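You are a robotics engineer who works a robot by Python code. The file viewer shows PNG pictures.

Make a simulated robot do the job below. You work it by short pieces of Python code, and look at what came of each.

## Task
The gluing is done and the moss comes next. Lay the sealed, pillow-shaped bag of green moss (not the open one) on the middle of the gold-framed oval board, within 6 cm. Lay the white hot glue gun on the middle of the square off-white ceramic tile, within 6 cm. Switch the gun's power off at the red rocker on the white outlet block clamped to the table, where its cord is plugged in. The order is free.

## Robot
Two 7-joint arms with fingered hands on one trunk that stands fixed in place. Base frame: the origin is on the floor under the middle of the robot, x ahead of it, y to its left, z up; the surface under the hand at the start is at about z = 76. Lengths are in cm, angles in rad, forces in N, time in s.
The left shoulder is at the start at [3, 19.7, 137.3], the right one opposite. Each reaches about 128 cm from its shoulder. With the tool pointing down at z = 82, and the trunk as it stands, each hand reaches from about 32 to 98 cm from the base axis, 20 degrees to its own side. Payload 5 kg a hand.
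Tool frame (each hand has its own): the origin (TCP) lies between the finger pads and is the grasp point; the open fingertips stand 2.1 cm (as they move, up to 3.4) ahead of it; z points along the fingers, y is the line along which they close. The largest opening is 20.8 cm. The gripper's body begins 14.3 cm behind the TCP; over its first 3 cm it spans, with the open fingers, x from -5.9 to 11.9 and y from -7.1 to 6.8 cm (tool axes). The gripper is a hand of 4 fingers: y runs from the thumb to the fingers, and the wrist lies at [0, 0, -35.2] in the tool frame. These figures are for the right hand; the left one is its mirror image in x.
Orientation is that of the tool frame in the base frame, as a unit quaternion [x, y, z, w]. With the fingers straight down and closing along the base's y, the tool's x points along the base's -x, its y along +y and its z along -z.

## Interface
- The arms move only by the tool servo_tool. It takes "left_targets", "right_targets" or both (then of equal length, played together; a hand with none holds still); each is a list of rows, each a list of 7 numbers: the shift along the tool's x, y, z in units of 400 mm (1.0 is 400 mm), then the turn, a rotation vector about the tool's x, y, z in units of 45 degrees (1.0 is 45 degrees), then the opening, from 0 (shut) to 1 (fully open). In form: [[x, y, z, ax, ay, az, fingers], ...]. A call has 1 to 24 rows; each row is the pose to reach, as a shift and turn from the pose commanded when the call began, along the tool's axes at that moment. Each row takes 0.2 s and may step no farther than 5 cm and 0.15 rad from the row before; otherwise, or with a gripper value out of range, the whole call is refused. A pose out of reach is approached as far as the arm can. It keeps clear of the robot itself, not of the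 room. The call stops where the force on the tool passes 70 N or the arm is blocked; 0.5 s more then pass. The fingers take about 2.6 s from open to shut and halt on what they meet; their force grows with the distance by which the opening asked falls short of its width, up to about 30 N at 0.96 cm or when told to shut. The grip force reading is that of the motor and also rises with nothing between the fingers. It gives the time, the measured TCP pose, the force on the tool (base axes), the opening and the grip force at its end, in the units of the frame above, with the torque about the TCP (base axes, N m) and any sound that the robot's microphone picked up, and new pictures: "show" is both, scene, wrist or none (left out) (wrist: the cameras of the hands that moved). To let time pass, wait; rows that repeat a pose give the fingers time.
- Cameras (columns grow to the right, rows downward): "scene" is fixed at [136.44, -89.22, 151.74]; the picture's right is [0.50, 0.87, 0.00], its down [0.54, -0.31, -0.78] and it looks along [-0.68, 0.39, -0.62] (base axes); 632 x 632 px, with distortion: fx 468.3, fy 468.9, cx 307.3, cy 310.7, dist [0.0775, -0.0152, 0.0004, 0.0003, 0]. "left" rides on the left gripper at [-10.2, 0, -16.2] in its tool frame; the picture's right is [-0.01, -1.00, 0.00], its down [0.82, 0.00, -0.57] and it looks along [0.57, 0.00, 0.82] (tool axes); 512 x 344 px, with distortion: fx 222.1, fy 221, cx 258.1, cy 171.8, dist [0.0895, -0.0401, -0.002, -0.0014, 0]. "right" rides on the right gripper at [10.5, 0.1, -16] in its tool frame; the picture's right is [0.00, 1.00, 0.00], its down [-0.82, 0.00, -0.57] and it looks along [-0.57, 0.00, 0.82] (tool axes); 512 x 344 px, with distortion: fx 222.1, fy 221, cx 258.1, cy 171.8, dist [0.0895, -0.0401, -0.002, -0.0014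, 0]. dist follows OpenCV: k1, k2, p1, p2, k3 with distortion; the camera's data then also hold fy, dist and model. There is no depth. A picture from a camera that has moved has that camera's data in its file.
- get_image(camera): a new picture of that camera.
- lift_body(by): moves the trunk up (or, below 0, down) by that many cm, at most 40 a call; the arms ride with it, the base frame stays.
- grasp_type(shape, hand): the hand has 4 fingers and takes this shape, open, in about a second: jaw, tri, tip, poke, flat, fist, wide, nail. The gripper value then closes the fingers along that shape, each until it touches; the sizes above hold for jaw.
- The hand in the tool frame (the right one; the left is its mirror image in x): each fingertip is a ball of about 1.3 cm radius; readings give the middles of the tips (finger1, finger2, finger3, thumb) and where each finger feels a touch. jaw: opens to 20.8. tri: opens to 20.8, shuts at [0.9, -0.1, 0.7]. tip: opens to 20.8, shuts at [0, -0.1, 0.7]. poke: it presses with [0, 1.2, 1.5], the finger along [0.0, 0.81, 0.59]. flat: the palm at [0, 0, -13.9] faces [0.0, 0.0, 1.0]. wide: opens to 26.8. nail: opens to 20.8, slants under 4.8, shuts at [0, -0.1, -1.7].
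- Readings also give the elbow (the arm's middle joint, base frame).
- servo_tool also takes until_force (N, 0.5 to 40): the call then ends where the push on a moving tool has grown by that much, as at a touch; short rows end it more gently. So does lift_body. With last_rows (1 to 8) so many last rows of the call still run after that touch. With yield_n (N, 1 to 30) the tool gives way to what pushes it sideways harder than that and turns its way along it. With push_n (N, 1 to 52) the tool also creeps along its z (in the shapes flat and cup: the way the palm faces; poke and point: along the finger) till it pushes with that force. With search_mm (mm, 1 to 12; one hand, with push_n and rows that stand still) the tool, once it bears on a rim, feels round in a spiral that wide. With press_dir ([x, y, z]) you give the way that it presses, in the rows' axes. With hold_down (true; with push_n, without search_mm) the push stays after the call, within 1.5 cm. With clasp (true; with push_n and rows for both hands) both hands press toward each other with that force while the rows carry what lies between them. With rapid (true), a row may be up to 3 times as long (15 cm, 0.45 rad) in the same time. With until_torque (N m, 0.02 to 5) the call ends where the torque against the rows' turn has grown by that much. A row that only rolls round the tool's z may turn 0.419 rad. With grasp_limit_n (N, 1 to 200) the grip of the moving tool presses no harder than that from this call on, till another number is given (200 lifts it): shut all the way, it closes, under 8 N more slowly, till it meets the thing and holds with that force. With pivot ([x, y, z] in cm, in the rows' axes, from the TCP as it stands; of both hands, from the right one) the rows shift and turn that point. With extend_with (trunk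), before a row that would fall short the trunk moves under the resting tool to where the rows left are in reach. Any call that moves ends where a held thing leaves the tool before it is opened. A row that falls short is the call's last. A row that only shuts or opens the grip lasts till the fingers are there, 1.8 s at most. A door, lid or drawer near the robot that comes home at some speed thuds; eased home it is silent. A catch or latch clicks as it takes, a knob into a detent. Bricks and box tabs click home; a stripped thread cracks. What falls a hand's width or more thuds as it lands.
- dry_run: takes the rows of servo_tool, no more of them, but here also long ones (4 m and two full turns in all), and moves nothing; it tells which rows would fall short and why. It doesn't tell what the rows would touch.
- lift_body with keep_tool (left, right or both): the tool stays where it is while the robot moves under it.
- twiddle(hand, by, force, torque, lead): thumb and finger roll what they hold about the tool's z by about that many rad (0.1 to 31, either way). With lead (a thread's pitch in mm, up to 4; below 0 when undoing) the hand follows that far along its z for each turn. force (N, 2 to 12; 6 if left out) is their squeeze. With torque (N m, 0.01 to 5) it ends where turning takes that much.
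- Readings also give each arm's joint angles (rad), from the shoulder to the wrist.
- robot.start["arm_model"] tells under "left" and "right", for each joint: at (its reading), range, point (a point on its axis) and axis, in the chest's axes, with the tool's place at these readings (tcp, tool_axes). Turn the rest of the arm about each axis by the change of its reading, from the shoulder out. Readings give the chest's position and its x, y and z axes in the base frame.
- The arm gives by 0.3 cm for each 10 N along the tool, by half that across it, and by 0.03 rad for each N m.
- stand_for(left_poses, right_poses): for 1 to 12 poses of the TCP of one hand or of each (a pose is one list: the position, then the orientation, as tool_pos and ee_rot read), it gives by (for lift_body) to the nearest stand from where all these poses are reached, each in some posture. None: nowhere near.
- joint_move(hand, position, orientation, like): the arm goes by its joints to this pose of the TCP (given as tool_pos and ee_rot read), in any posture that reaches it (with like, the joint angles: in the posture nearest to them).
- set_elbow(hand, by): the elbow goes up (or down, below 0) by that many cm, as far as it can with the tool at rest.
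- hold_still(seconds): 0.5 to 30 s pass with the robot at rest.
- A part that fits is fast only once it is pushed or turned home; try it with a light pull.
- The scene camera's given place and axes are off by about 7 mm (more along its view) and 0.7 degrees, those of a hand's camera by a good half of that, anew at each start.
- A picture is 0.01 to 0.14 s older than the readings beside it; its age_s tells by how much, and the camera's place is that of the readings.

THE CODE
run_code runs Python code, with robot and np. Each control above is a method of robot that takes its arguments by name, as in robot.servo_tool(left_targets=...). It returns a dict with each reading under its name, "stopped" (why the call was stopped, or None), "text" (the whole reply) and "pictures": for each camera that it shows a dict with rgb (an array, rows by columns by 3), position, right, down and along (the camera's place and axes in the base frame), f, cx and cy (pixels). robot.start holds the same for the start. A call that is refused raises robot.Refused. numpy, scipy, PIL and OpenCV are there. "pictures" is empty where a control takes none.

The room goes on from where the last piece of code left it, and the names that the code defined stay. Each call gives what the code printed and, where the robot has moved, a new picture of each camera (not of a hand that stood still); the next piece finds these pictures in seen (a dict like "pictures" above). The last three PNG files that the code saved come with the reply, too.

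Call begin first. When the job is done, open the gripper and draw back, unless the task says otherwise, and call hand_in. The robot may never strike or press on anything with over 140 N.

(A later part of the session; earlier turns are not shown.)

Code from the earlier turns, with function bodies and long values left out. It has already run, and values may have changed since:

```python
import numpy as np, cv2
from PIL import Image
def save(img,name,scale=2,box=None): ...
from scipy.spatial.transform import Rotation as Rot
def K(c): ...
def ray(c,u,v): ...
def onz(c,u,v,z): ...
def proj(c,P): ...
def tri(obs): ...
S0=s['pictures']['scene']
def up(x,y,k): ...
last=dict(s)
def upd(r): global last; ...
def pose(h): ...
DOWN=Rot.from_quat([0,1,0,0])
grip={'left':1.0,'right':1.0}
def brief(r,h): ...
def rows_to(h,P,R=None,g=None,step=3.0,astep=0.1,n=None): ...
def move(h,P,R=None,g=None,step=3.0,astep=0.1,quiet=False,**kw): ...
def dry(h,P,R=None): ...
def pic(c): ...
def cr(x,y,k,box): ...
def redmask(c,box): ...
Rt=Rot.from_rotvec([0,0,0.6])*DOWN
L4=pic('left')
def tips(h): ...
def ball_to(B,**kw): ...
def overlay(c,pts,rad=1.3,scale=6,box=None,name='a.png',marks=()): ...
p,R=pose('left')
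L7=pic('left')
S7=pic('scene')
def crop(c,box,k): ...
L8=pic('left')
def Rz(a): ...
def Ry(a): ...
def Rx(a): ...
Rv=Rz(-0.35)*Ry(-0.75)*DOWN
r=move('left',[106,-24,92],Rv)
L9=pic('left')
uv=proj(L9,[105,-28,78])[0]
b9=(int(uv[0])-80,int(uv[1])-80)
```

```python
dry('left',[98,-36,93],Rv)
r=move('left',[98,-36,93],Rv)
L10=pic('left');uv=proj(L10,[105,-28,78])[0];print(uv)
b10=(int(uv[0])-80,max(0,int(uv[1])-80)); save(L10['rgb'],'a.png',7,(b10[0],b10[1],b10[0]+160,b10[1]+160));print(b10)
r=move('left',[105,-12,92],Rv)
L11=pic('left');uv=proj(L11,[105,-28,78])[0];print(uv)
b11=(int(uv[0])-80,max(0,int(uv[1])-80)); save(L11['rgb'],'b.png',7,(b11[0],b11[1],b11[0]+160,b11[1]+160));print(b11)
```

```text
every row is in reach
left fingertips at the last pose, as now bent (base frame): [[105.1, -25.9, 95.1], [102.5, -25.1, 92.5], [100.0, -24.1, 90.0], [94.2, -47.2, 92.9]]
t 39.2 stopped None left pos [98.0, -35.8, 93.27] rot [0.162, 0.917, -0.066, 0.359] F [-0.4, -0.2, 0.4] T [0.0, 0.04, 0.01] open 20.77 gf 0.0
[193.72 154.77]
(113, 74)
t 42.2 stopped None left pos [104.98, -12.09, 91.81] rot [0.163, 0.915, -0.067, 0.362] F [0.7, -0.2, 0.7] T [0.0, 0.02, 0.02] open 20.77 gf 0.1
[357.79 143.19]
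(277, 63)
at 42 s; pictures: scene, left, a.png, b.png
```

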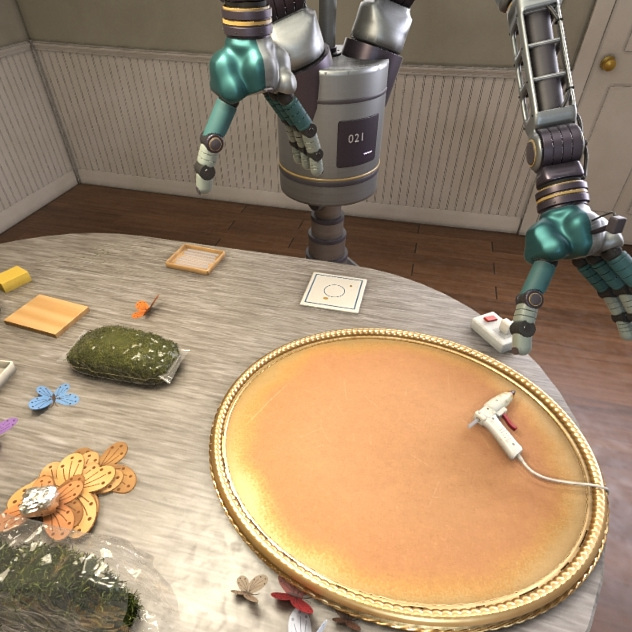

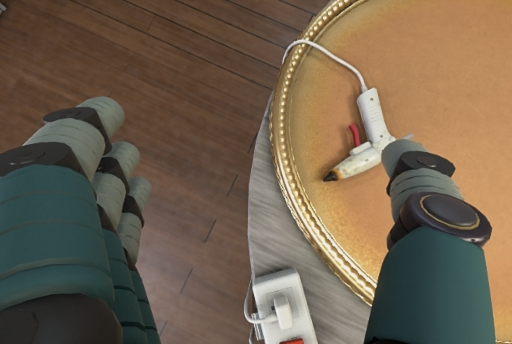

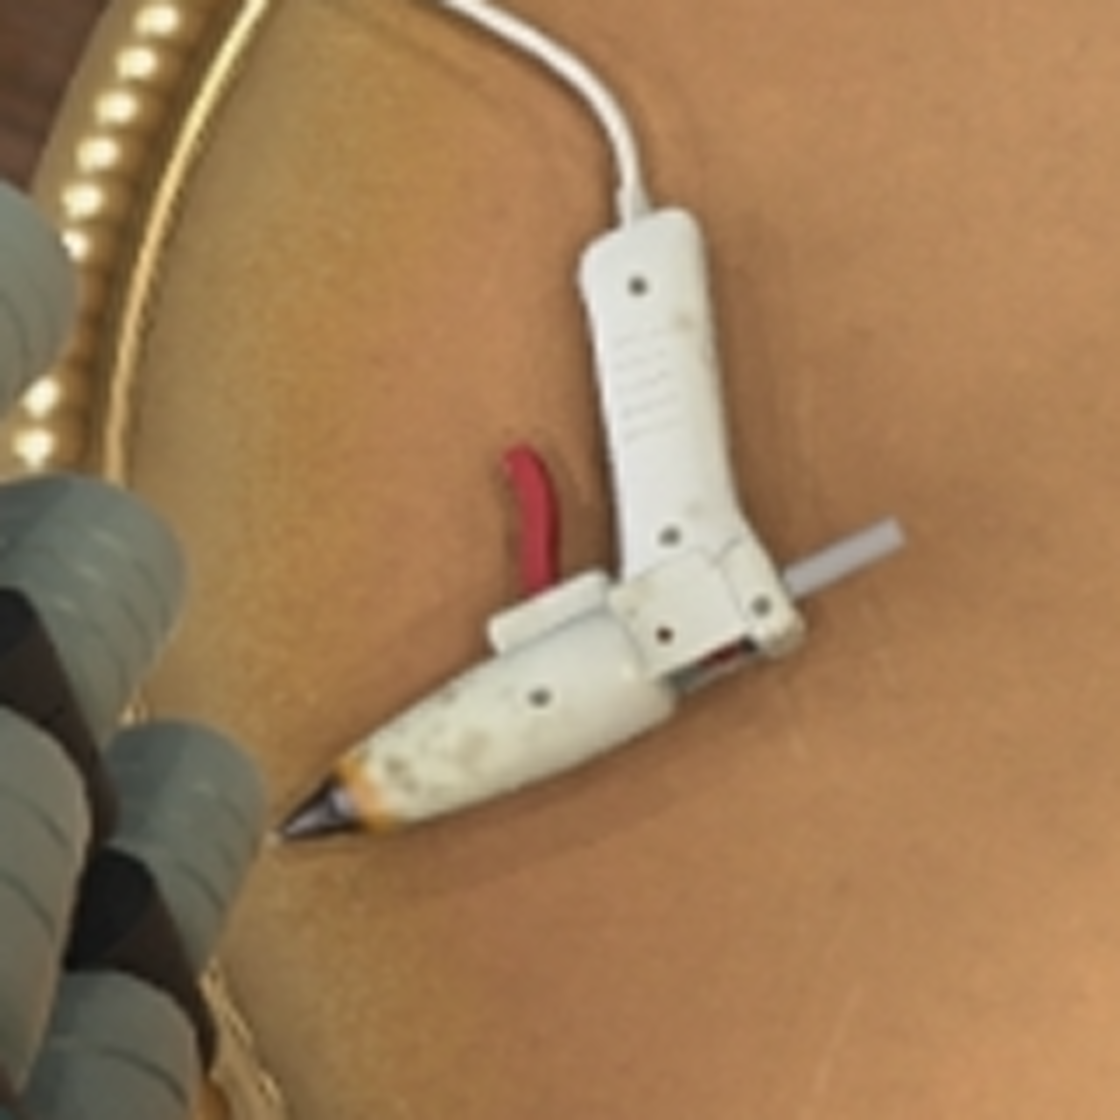

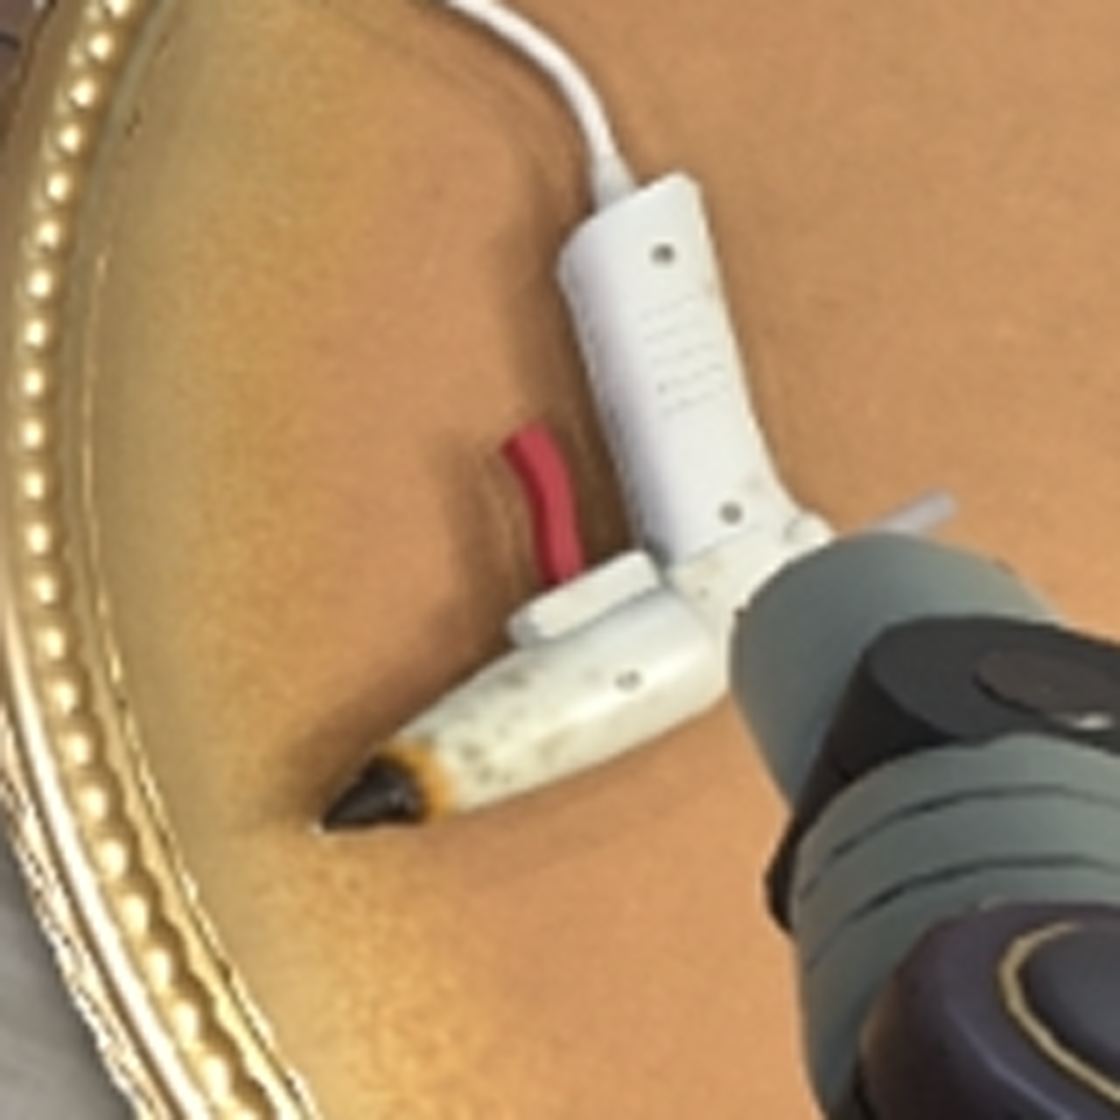

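```python
G={}
for k,a,b,c,d in [('s_butt',(655,264),(638,286),(663,253),(642,706)),('s_top',(705,529),(671,536),(731,513),(418,427)),('s_barrel',(588,704),(540,696),(628,680),(461,223)),
  ('nozzle',(300,845),(278,838),(320,829),None),('trig',(520,437),(514,450),(524,430),None),('stick',(935,517),(898,527),(950,503),(152,512))]:
    G[k]=tri([(L9,*cr(*a,7,b9)),(L10,*cr(*b,7,b10)),(L11,*cr(*c,7,b11))]);print(k,G[k], None if d is None else (np.array(cr(*d,11,(455,380)))-proj(S7,G[k][0])[0]))
def ortho(c,x0,x1,y0,y1,z,res=0.05):
    xs=np.arange(x1,x0,-res);ys=np.arange(y1,y0,-res)   # up = +x, left = +y
    X,Y=np.meshgrid(xs,ys,indexing='ij');P=np.stack([X.ravel(),Y.ravel(),np.full(X.size,z)],1)
    uv=proj(c,P).reshape(X.shape+(2,)).astype(np.float32)
    return cv2.remap(c['rgb'],uv[...,0],uv[...,1],cv2.INTER_CUBIC)
def grid(im,x0,x1,y0,y1,res,st):
    im=im.copy()
    for x in np.arange(np.ceil(x0/st)*st,x1,st):
        r_=int((x1-x)/res);cv2.line(im,(0,r_),(im.shape[1],r_),(0,120,255),1);cv2.putText(im,'%g'%x,(2,r_-2),0,0.45,(255,255,255),1)
    for y in np.arange(np.ceil(y0/st)*st,y1,st):
        c_=int((y1-y)/res);cv2.line(im,(c_,0),(c_,im.shape[0]),(0,120,255),1);cv2.putText(im,'%g'%y,(c_+2,12),0,0.45,(255,255,255),1)
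    return im
def hp(im):
    g=im.astype(np.float32).mean(2);return cv2.GaussianBlur(g,(0,0),1.2)-cv2.GaussianBlur(g,(0,0),8)
for z in np.arange(75.6,78.1,0.2):
    a=hp(ortho(L9,90,98,-36,-26,z,0.08));b=hp(ortho(L10,90,98,-36,-26,z,0.08))
    a2=hp(ortho(L9,106,120,-45,-36,z,0.08));b2_=hp(ortho(L10,106,120,-45,-36,z,0.08))
    print(round(z,1),np.corrcoef(a.ravel(),b.ravel())[0,1].round(2),np.corrcoef(a2.ravel(),b2_.ravel())[0,1].round(2))
Image.fromarray(grid(ortho(L9,96,116,-38,-16,78,0.02),96,116,-38,-16,0.02,2)).save('a.png')
```

```text
s_butt (array([110.21, -31.69,  79.35]), [0.1, 0.17, 0.12]) [ 0.57 -3.58]
s_top (array([104.61, -30.61,  79.55]), [0.08, 0.14, 0.09]) [ 0.33 -3.43]
s_barrel (array([102.13, -27.08,  79.98]), [0.06, 0.11, 0.1]) [ 0.66 -4.23]
nozzle (array([101.41, -20.76,  78.48]), [0.04, 0.13, 0.12]) None
trig (array([107.83, -27.9 ,  78.68]), [0.06, 0.14, 0.11]) None
stick (array([103.32, -35.22,  78.93]), [0.12, 0.12, 0.1]) [ 0.13 -2.71]
75.6 0.07 0.08
75.8 0.07 0.09
76.0 0.06 0.09
76.2 0.08 0.09
76.4 0.13 0.1
76.6 0.24 0.14
76.8 0.42 0.21
77.0 0.61 0.3
77.2 0.75 0.38
77.4 0.77 0.42
77.6 0.65 0.41
77.8 0.47 0.34
78.0 0.29 0.26
at 42 s; pictures: a.png
```

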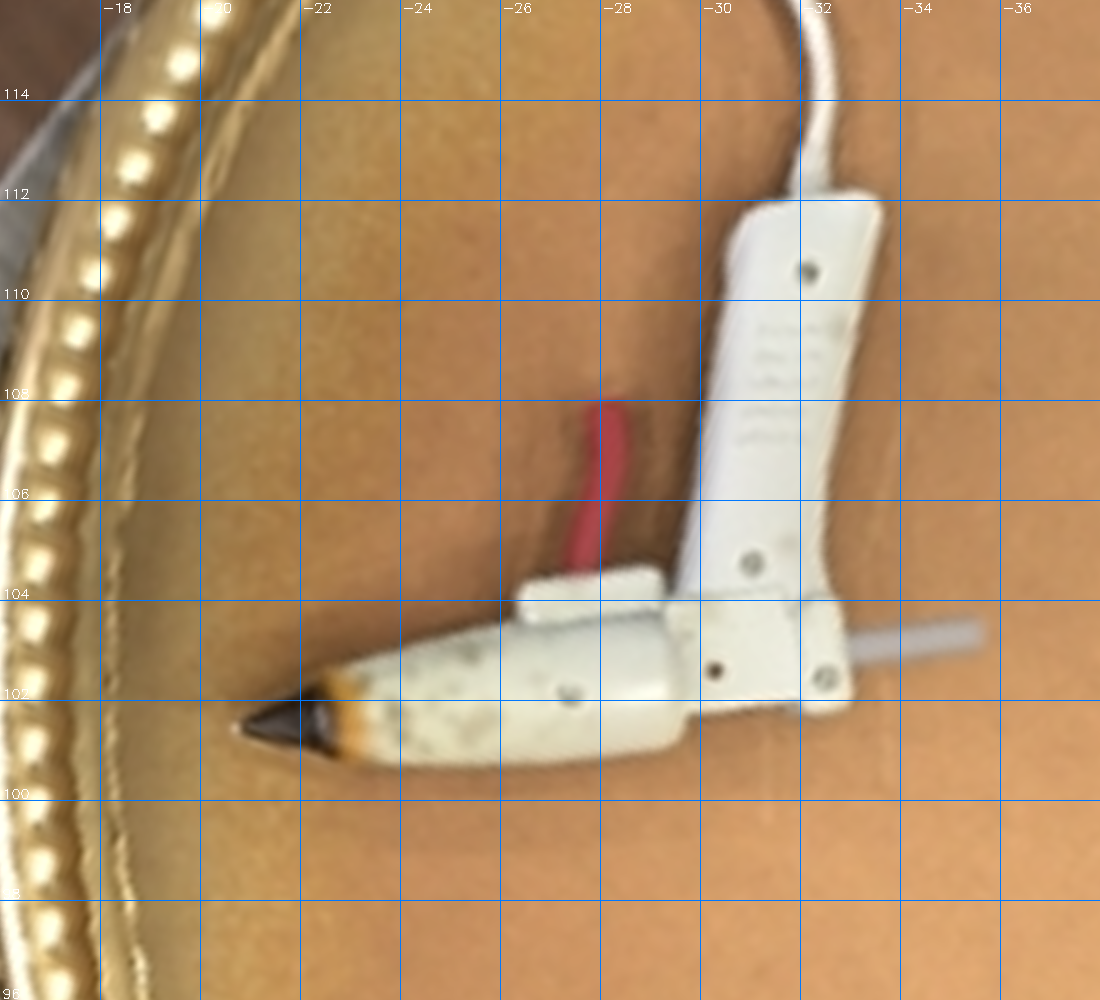

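```python
r=move('left',[88,16,112],Rz(0.2)*Ry(-0.5)*DOWN)
r=upd(robot.lift_body(by=-20,keep_tool='both'));print(r['text'])
for sh in ['tri','tip']:
    r=upd(robot.grasp_type(shape=sh,hand='right'));print(sh,r['right_opening'],r['right_fingertips'])
    for g in [0.25,0.12]:
        r=upd(robot.servo_tool(right_targets=[[0,0,0,0,0,0,g]]*3));print('  ',g,r['right_opening'],r['right_fingertips'])
grip['right']=0.12
```

```text
t 45.9 stopped None left pos [88.12, 16.04, 112.03] rot [-0.097, 0.964, 0.024, 0.247] F [0.3, 0.0, -0.7] T [-0.01, -0.02, -0.02] open 20.77 gf 0.0
time: 49.5
left_tool_pos: [87.92, 16.07, 112.18]
left_ee_rot: [-0.098, 0.964, 0.026, 0.246]
left_contact_force: [-0.2, -0.7, 0.1]
left_ft_torque: [-0.01, 0.01, -0.01]
left_opening: 20.77
left_grasp_force: 0.1
left_shape: jaw
left_fingertips: [[-3.7, 11.67, 0.82], [-0.01, 11.62, 0.79], [3.72, 11.62, 0.82], [-0.03, -12.04, 0.57]]
left_joint angles: [-0.555, 0.592, -0.492, 1.508, -0.361, 0.691, 2.11]
left_elbow: [29.38, 19.67, 157.7]
right_tool_pos: [49.96, -49.7, 112.28]
right_ee_rot: [-0.001, 1.0, 0.001, -0.001]
right_contact_force: [0.6, 1.4, -0.1]
right_ft_torque: [0.0, -0.01, 0.03]
right_opening: 20.78
right_grasp_force: 0.1
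right_shape: jaw
right_fingertips: [[3.69, 11.61, 0.92], [-0.02, 11.54, 0.9], [-3.76, 11.58, 0.82], [-0.03, -11.94, 0.63]]
right_joint angles: [0.175, 0.042, -0.195, 1.831, -0.346, 1.159, -1.819]
right_elbow: [8.97, -37.96, 161.91]
trunk travel left (down, up): [-2.8, 46.2]
chest position: [0.43, -0.23, 117.46]
chest axes: [[1.0, 0.0, -0.0034], [0.0, 1.0, 0.0012], [0.0034, -0.0012, 1.0]]
tri 20.78 [[3.69, 11.61, 0.92], [-0.02, 11.54, 0.9], [-3.71, 16.26, -1.7], [0.02, -11.92, 0.59]]
   0.25 5.21 [[3.73, 3.75, 0.83], [0.0, 3.81, 0.78], [-3.69, 16.44, -1.9], [0.02, -4.12, 0.5]]
   0.12 2.55 [[3.7, 2.48, 0.76], [0.01, 2.39, 0.75], [-3.71, 16.3, -1.95], [-0.05, -2.61, 0.57]]
tip 19.73 [[3.69, 15.41, -1.08], [0.05, 11.5, 0.84], [-3.71, 16.4, -1.96], [0.06, -11.38, 0.84]]
   0.25 5.22 [[3.63, 16.27, -1.96], [0.02, 3.8, 0.8], [-3.71, 16.4, -1.96], [0.09, -4.13, 0.5]]
   0.12 2.46 [[3.75, 15.78, -1.45], [0.04, 2.53, 0.87], [-3.71, 16.4, -1.96], [0.04, -2.74, 0.57]]
at 63 s; pictures: scene, right, left
```

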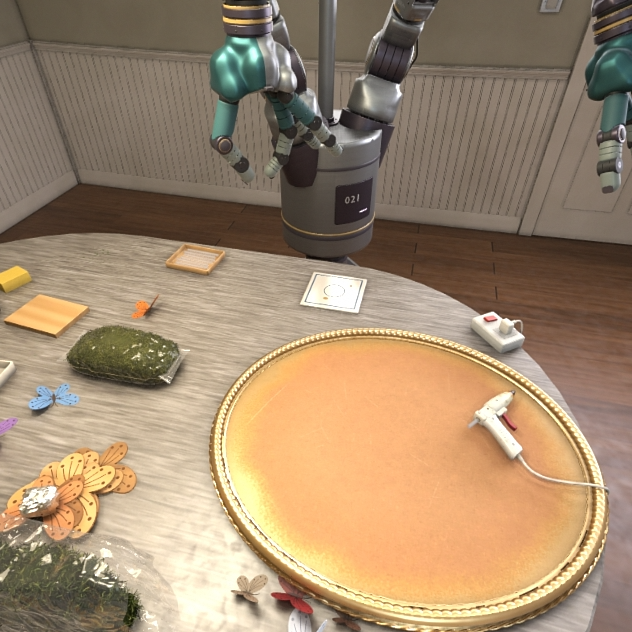

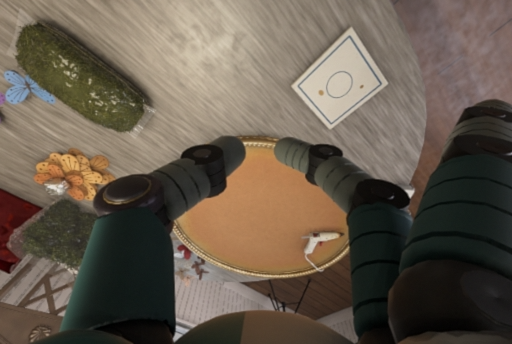

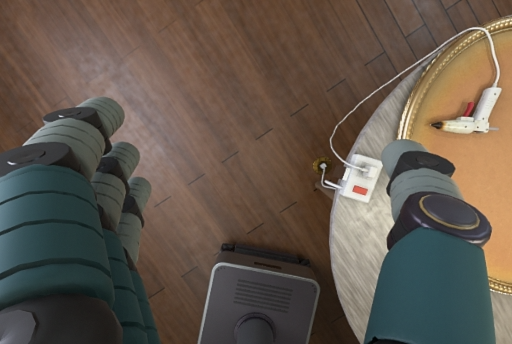

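```python
print([l for l in r['text'].split('\n') if 'allow' in l])
print(robot.start['arm_model']['right']['axis'][6], last['right_joint angles'])
# positive turn about tool z raises joint 7 (axis along tool z)
r=move('right',[58,-44,108],Rz(-1.2)*DOWN,g=0.25,astep=0.13);print(last['right_joint angles'])
r=move('right',[68,-40,104],Rz(-2.4)*DOWN,astep=0.13);print(last['right_joint angles'])
yaw=np.radians(-9)
def Rg(th,yaw=yaw): return Rz(yaw)*Ry(-np.radians(th))*Rz(np.pi)*DOWN
r=move('right',[80,-35,100],Rg(20),astep=0.13);print(last['right_joint angles'])
for th in [26,28,30,33]:
    print(th); dry('right',np.array([110.1,-31.65,78.6])-Rg(th).apply([0,0,0.7]),Rg(th))
```

```text
["right joints allow a turn about the tool's z of: [4.712, -1.047]"]
[0.0068, -0.0024, -1.0] [0.175, 0.038, -0.194, 1.831, -0.346, 1.162, -1.819]
t 65.2 stopped None right pos [58.04, -44.01, 107.87] rot [0.567, 0.824, 0.0, -0.003] F [0.2, 0.3, -0.5] T [0.01, 0.05, 0.05] open 5.1 gf 0.2
[0.051, 0.209, -0.232, 1.766, -0.323, 1.094, -0.503]
t 67.7 stopped None right pos [68.06, -39.97, 103.9] rot [0.932, 0.363, 0.0, 0.002] F [0.6, -0.1, -0.8] T [-0.02, 0.04, 0.03] open 5.1 gf 0.1
[-0.113, 0.44, -0.389, 1.581, -0.206, 1.07, 0.684]
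t 69.7 stopped None right pos [79.96, -34.95, 100.21] rot [0.981, -0.078, 0.175, 0.011] F [0.1, -0.5, -1.1] T [-0.05, -0.06, 0.03] open 5.13 gf 0.2
[-0.328, 0.536, -0.597, 1.689, -0.061, 0.571, 1.573]
26
every row is in reach
right fingertips at the last pose, as now bent (base frame): [[109.6, -48.2, 82.8], [109.5, -35.6, 78.5], [103.0, -47.2, 79.5], [110.6, -27.6, 78.7]]
28
every row is in reach
right fingertips at the last pose, as now bent (base frame): [[109.4, -48.2, 82.9], [109.5, -35.6, 78.5], [103.0, -47.2, 79.4], [110.6, -27.6, 78.7]]
30
every row is in reach
right fingertips at the last pose, as now bent (base frame): [[109.3, -48.2, 82.9], [109.5, -35.6, 78.5], [103.0, -47.2, 79.2], [110.6, -27.6, 78.7]]
33
every row is in reach
right fingertips at the last pose, as now bent (base frame): [[109.1, -48.1, 83.0], [109.5, -35.6, 78.5], [103.0, -47.2, 79.0], [110.6, -27.6, 78.7]]
at 70 s; pictures: scene, right
```

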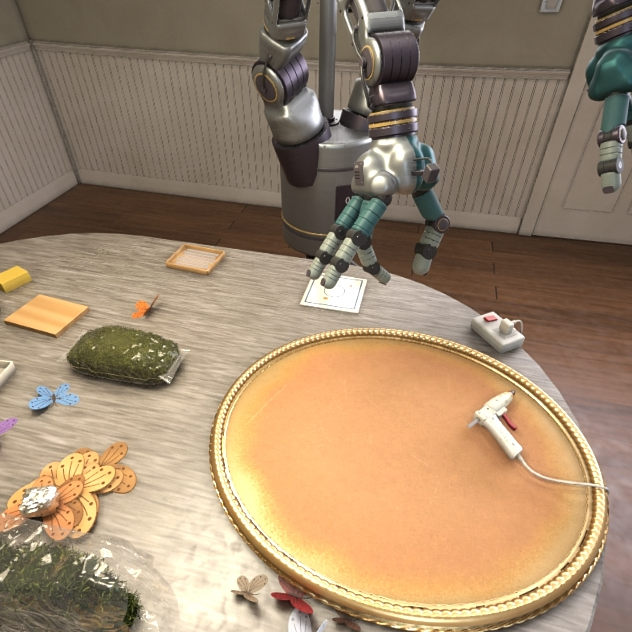

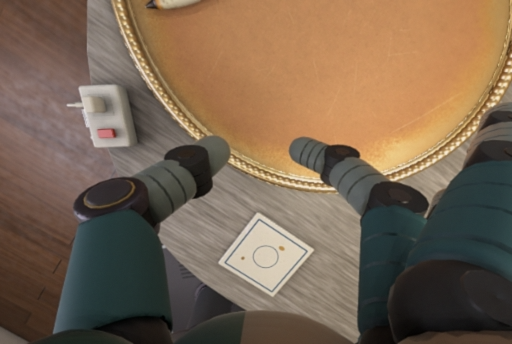

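```python
R10=pic('right')
RG=Rg(28); mid=np.array([0,-0.1,0.68])
def pinch_to(P,R=None,**kw):
    R=RG if R is None else R
    return move('right',np.array(P)-R.apply(mid),R,**kw)
r=pinch_to([98,-31.6,92]);R11=pic('right')
r=pinch_to([110.1,-31.65,85],step=2);print(last['right_joint angles'],last['right_elbow'])
R12=pic('right');S12=pic('scene')
GM=[G[k][0] for k in G]
overlay(R12,tips('right')[[1,3]],box=(170,70,350,250),marks=GM)
overlay(S12,tips('right'),box=(440,350,580,490),scale=7,name='b.png',marks=GM)
print(tips('right'))
```

```text
t 72.2 stopped None right pos [97.72, -31.63, 92.6] rot [0.967, -0.072, 0.243, 0.021] F [-0.1, 0.0, -0.4] T [-0.04, 0.05, -0.02] open 5.13 gf 0.1
t 74.8 stopped None right pos [109.8, -31.66, 85.67] rot [0.967, -0.078, 0.24, 0.02] F [0.6, 0.5, 0.4] T [-0.02, -0.03, -0.01] open 5.13 gf 0.0
[-0.031, 1.278, -0.468, 0.6, 0.086, 0.77, 1.606] [49.98, -23.56, 126.85]
[[109.4  -48.27  89.14]
 [109.59 -35.64  84.84]
 [103.04 -47.22  85.64]
 [110.78 -27.67  85.15]]
at 75 s; pictures: scene, right, a.png, b.png
```

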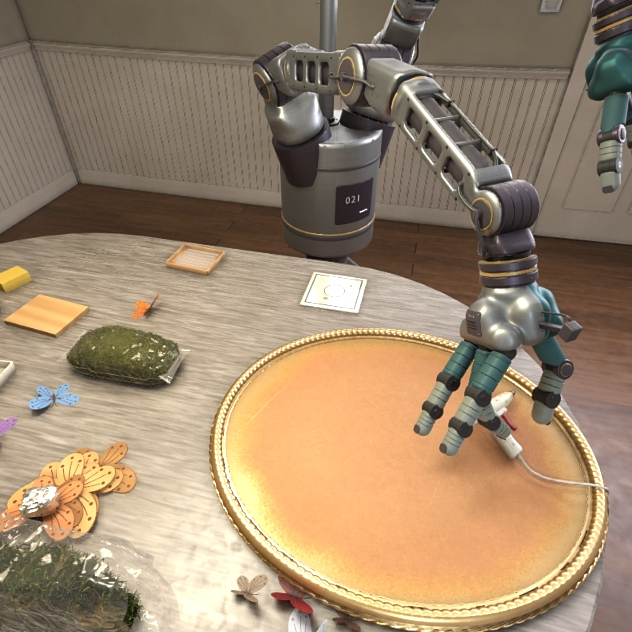

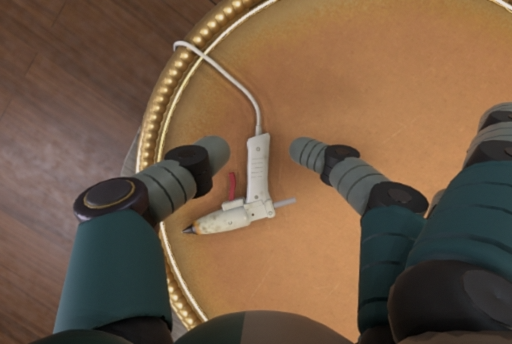

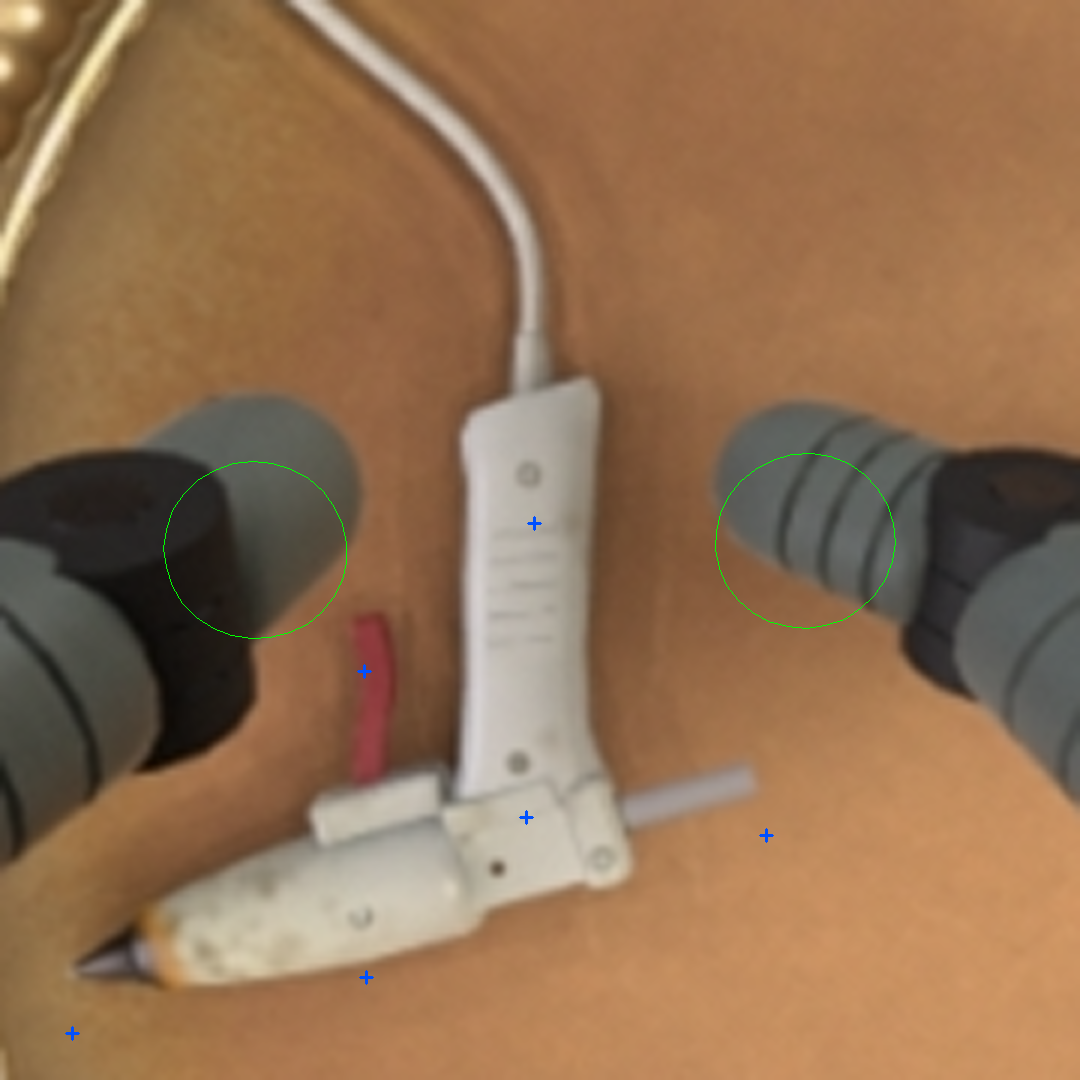

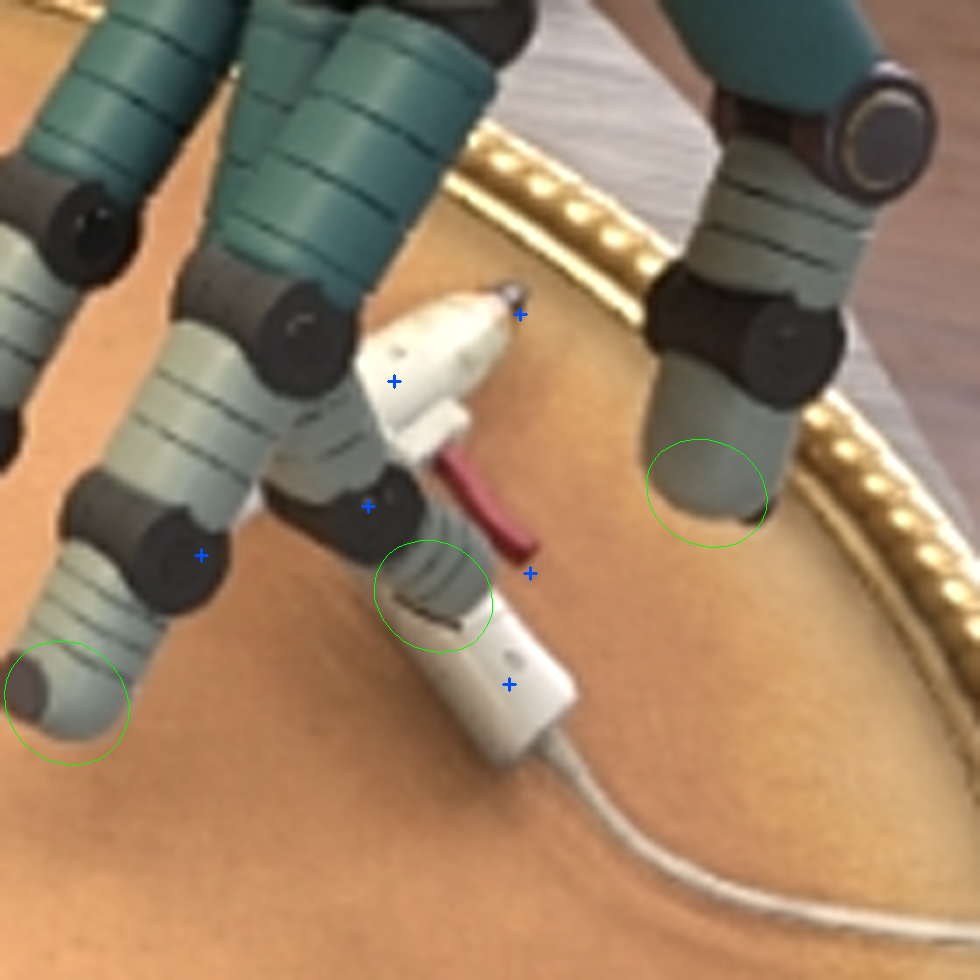

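```python
def extra(r): print([l for l in r['text'].split('\n') if any(k in l for k in ('heard','touch','mean','left the','slid','slip'))])
r=pinch_to([110.1,-31.65,81],step=1,g=0.22,until_force=3);extra(r)
r=pinch_to([110.1,-31.65,78.5],step=0.2,until_force=2.5);extra(r)
print(tips('right'))
R13=pic('right');S13=pic('scene')
overlay(R13,[],box=(170,70,350,250))
overlay(S13,[],box=(440,370,580,510),scale=7,name='b.png')
```

```text
t 77.0 stopped None right pos [109.7, -31.82, 81.52] rot [0.967, -0.078, 0.24, 0.02] F [-0.5, 0.1, 0.3] T [0.0, 0.02, 0.0] open 4.54 gf 0.0
[]
t 80.1 stopped stopped in row 13 (right hand): the force on the tool changed by as much as was asked; the commanded pose now lies on the row's line, as far along as the tool got right pos [109.59, -31.54, 79.49] rot [0.967, -0.074, 0.243, 0.015] F [0.2, 0.0, 0.8] T [0.06, 0.01, 0.01] open 4.57 gf 0.1
['right_touch: [-, -, -, [-0.87, -4.25, 2.27]]']
[[109.57 -47.87  82.65]
 [109.44 -35.09  78.8 ]
 [103.23 -46.96  79.17]
 [110.4  -27.87  79.12]]
at 80 s; pictures: scene, right, a.png, b.png
```

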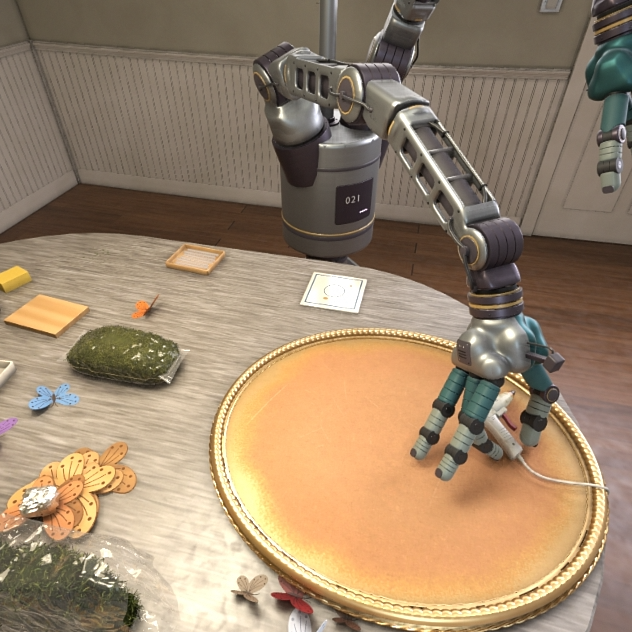

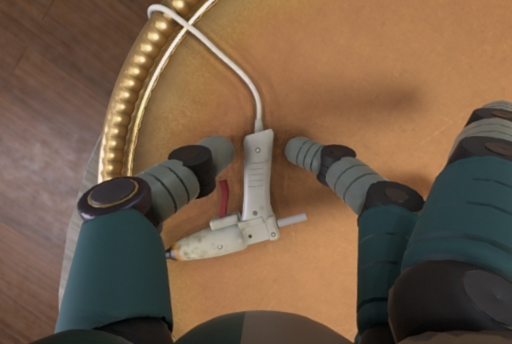

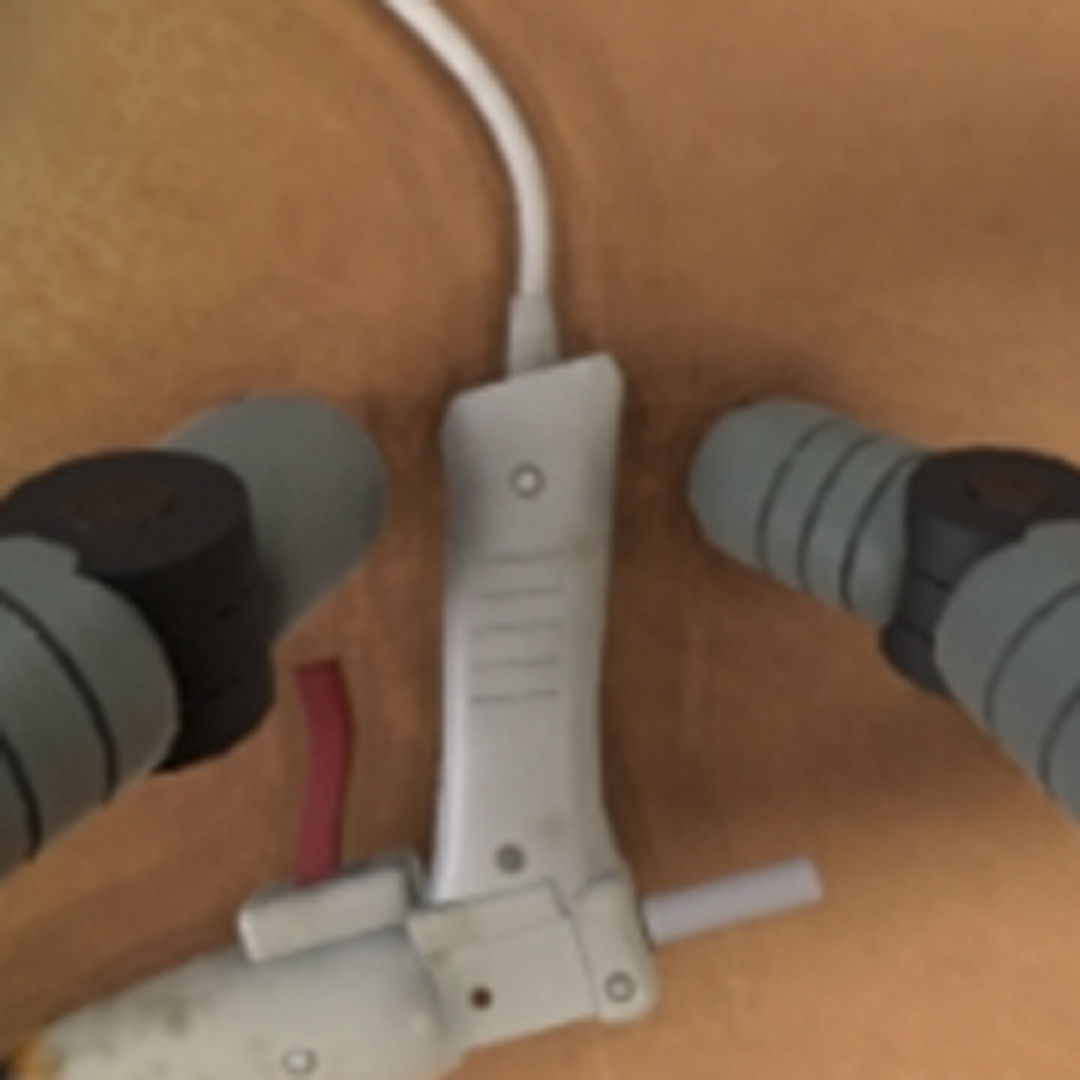

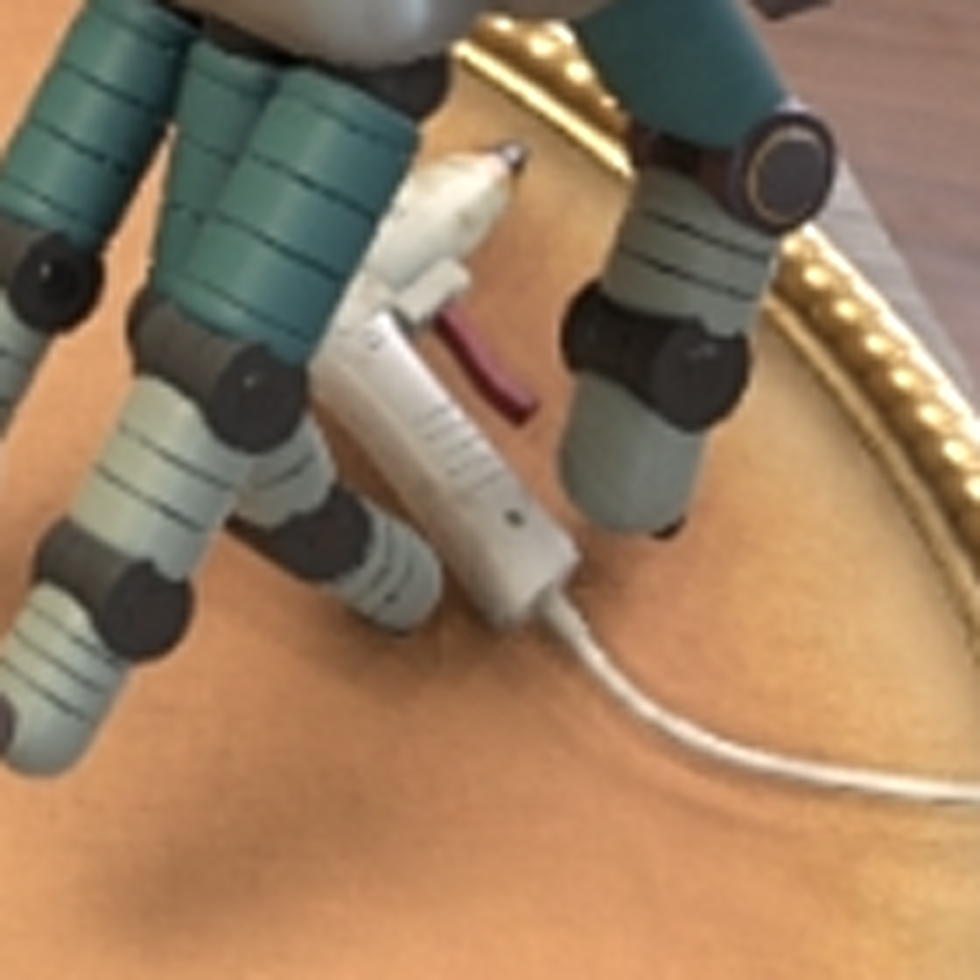

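```python
rows=[[0,0,0,0,0,0,g] for g in (0.19,0.16,0.14,0.12,0.1,0.05,0.0,0.0)]
r=upd(robot.servo_tool(right_targets=rows,grasp_limit_n=22));grip['right']=0.0
brief(r,'right');extra(r);print(r['right_fingertips']);print(tips('right'))
R14=pic('right');S14=pic('scene')
overlay(R14,[],box=(170,70,350,250))
overlay(S14,[],box=(440,370,580,510),scale=7,name='b.png')
```

```text
t 82.7 stopped None right pos [109.65, -31.7, 79.54] rot [0.968, -0.072, 0.24, 0.026] F [-0.4, -0.3, 2.4] T [-0.54, 0.2, 0.04] open 2.54 gf 22.2
['left_mean force: [-0.04, 0.02, -0.18]', 'right_mean force: [-0.24, -0.23, 1.93]', 'right_touch: [-, [0.03, 1.0, 0.79], [-4.22, 13.88, 0.87], [-0.13, -1.4, 0.68]]']
[[3.72, 13.46, 0.27], [0.01, 1.92, 0.6], [-3.6, 14.12, 0.04], [0.07, -2.57, 0.44]]
[[110.98 -45.5   81.26]
 [109.64 -33.65  79.04]
 [104.38 -45.2   78.04]
 [110.3  -29.21  79.14]]
at 83 s; pictures: scene, right, a.png, b.png
```

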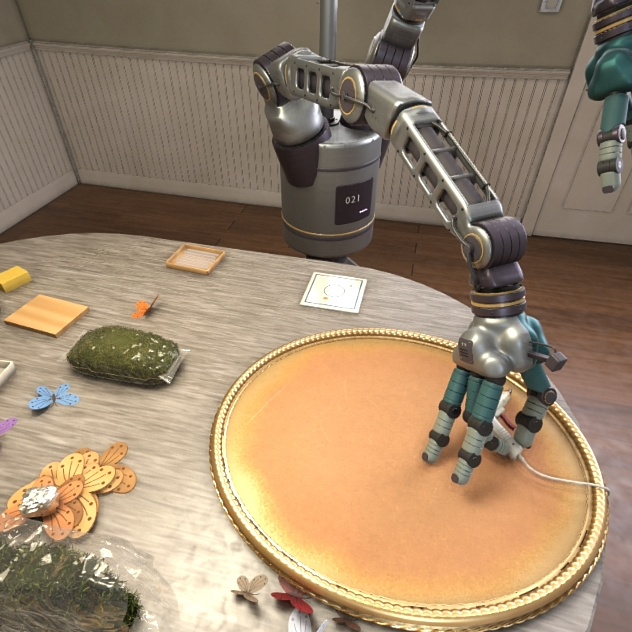

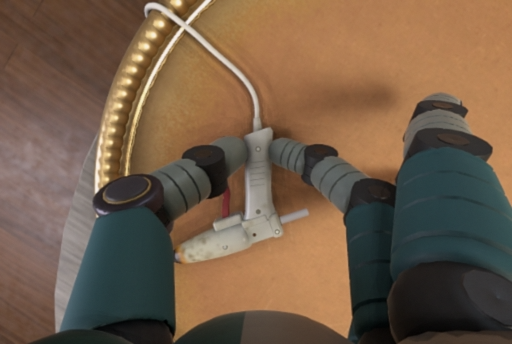

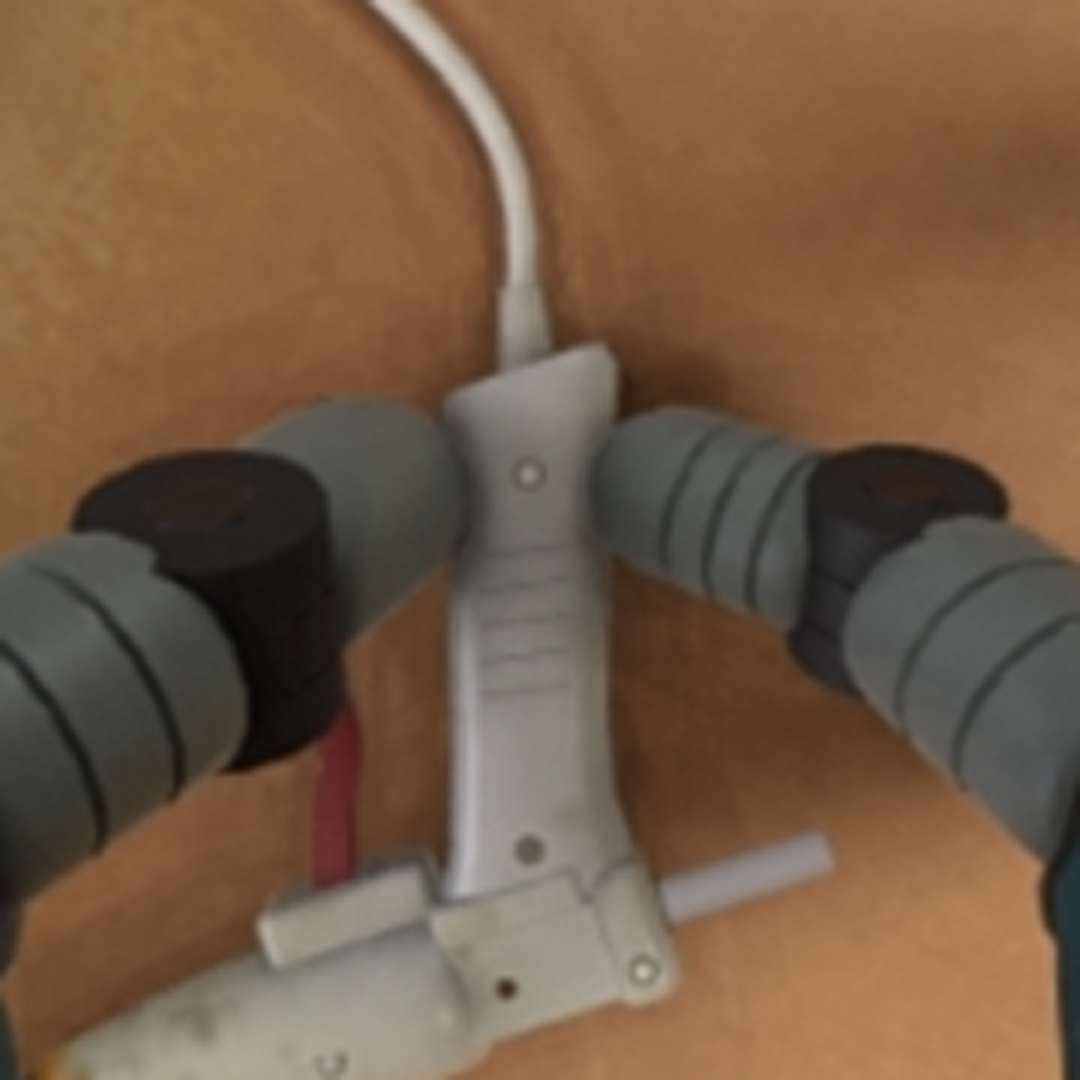

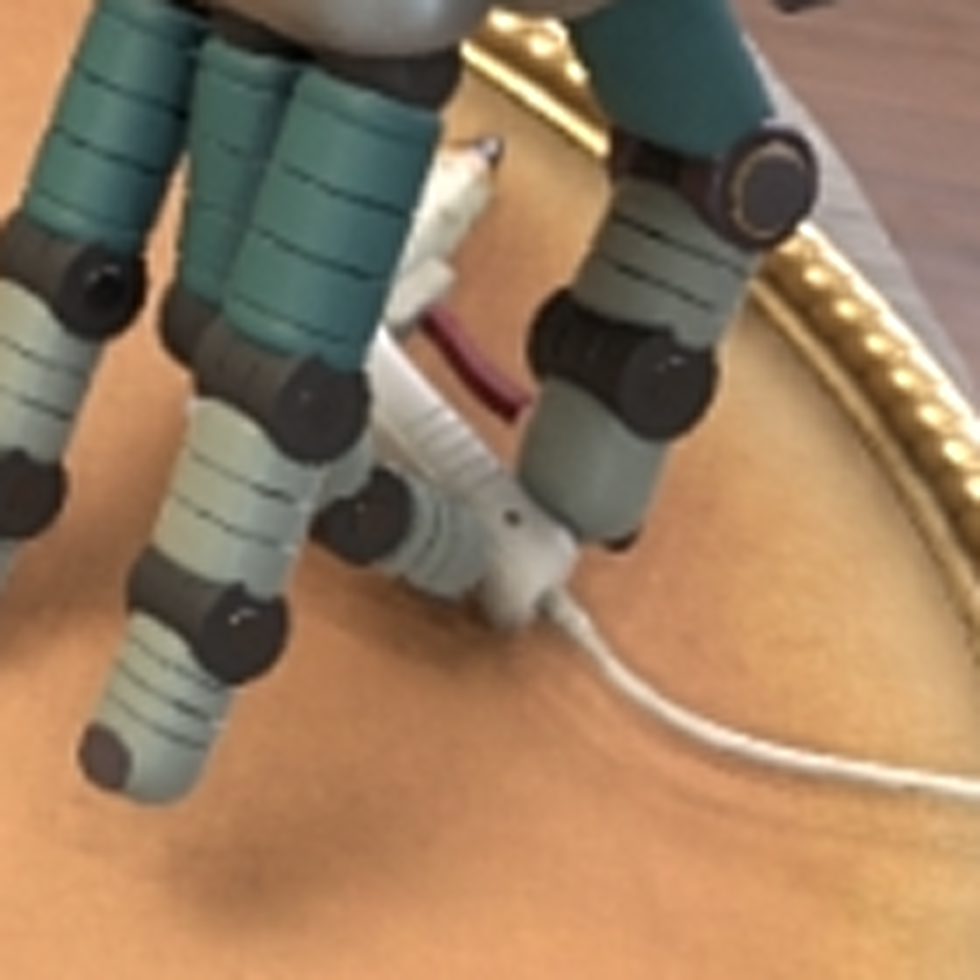

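```python
pg,Rgr=pose('right')
r=move('right',pg+[0,0,2.5],Rgr,step=0.3);extra(r);print(r['right_fingertips'])
R15=pic('right');S15=pic('scene')
overlay(R15,[],box=(170,90,350,270))
overlay(S15,[],box=(440,360,580,500),scale=7,name='b.png')
L12=pic('left');overlay(L12,[],box=(400,50,512,160),scale=8,name='c.png')
```

```text
t 84.9 stopped None right pos [109.73, -31.75, 81.93] rot [0.967, -0.074, 0.243, 0.018] F [0.5, 0.5, -0.6] T [-0.04, -0.05, 0.01] open 2.48 gf 22.1
['right_touch: [-, [0.06, 0.98, 0.75], -, [-0.14, -1.37, 0.65]]']
[[3.68, 13.26, 0.27], [0.01, 1.92, 0.6], [-3.75, 13.71, 0.14], [0.07, -2.57, 0.44]]
at 85 s; pictures: scene, right, a.png, b.png, c.png
```

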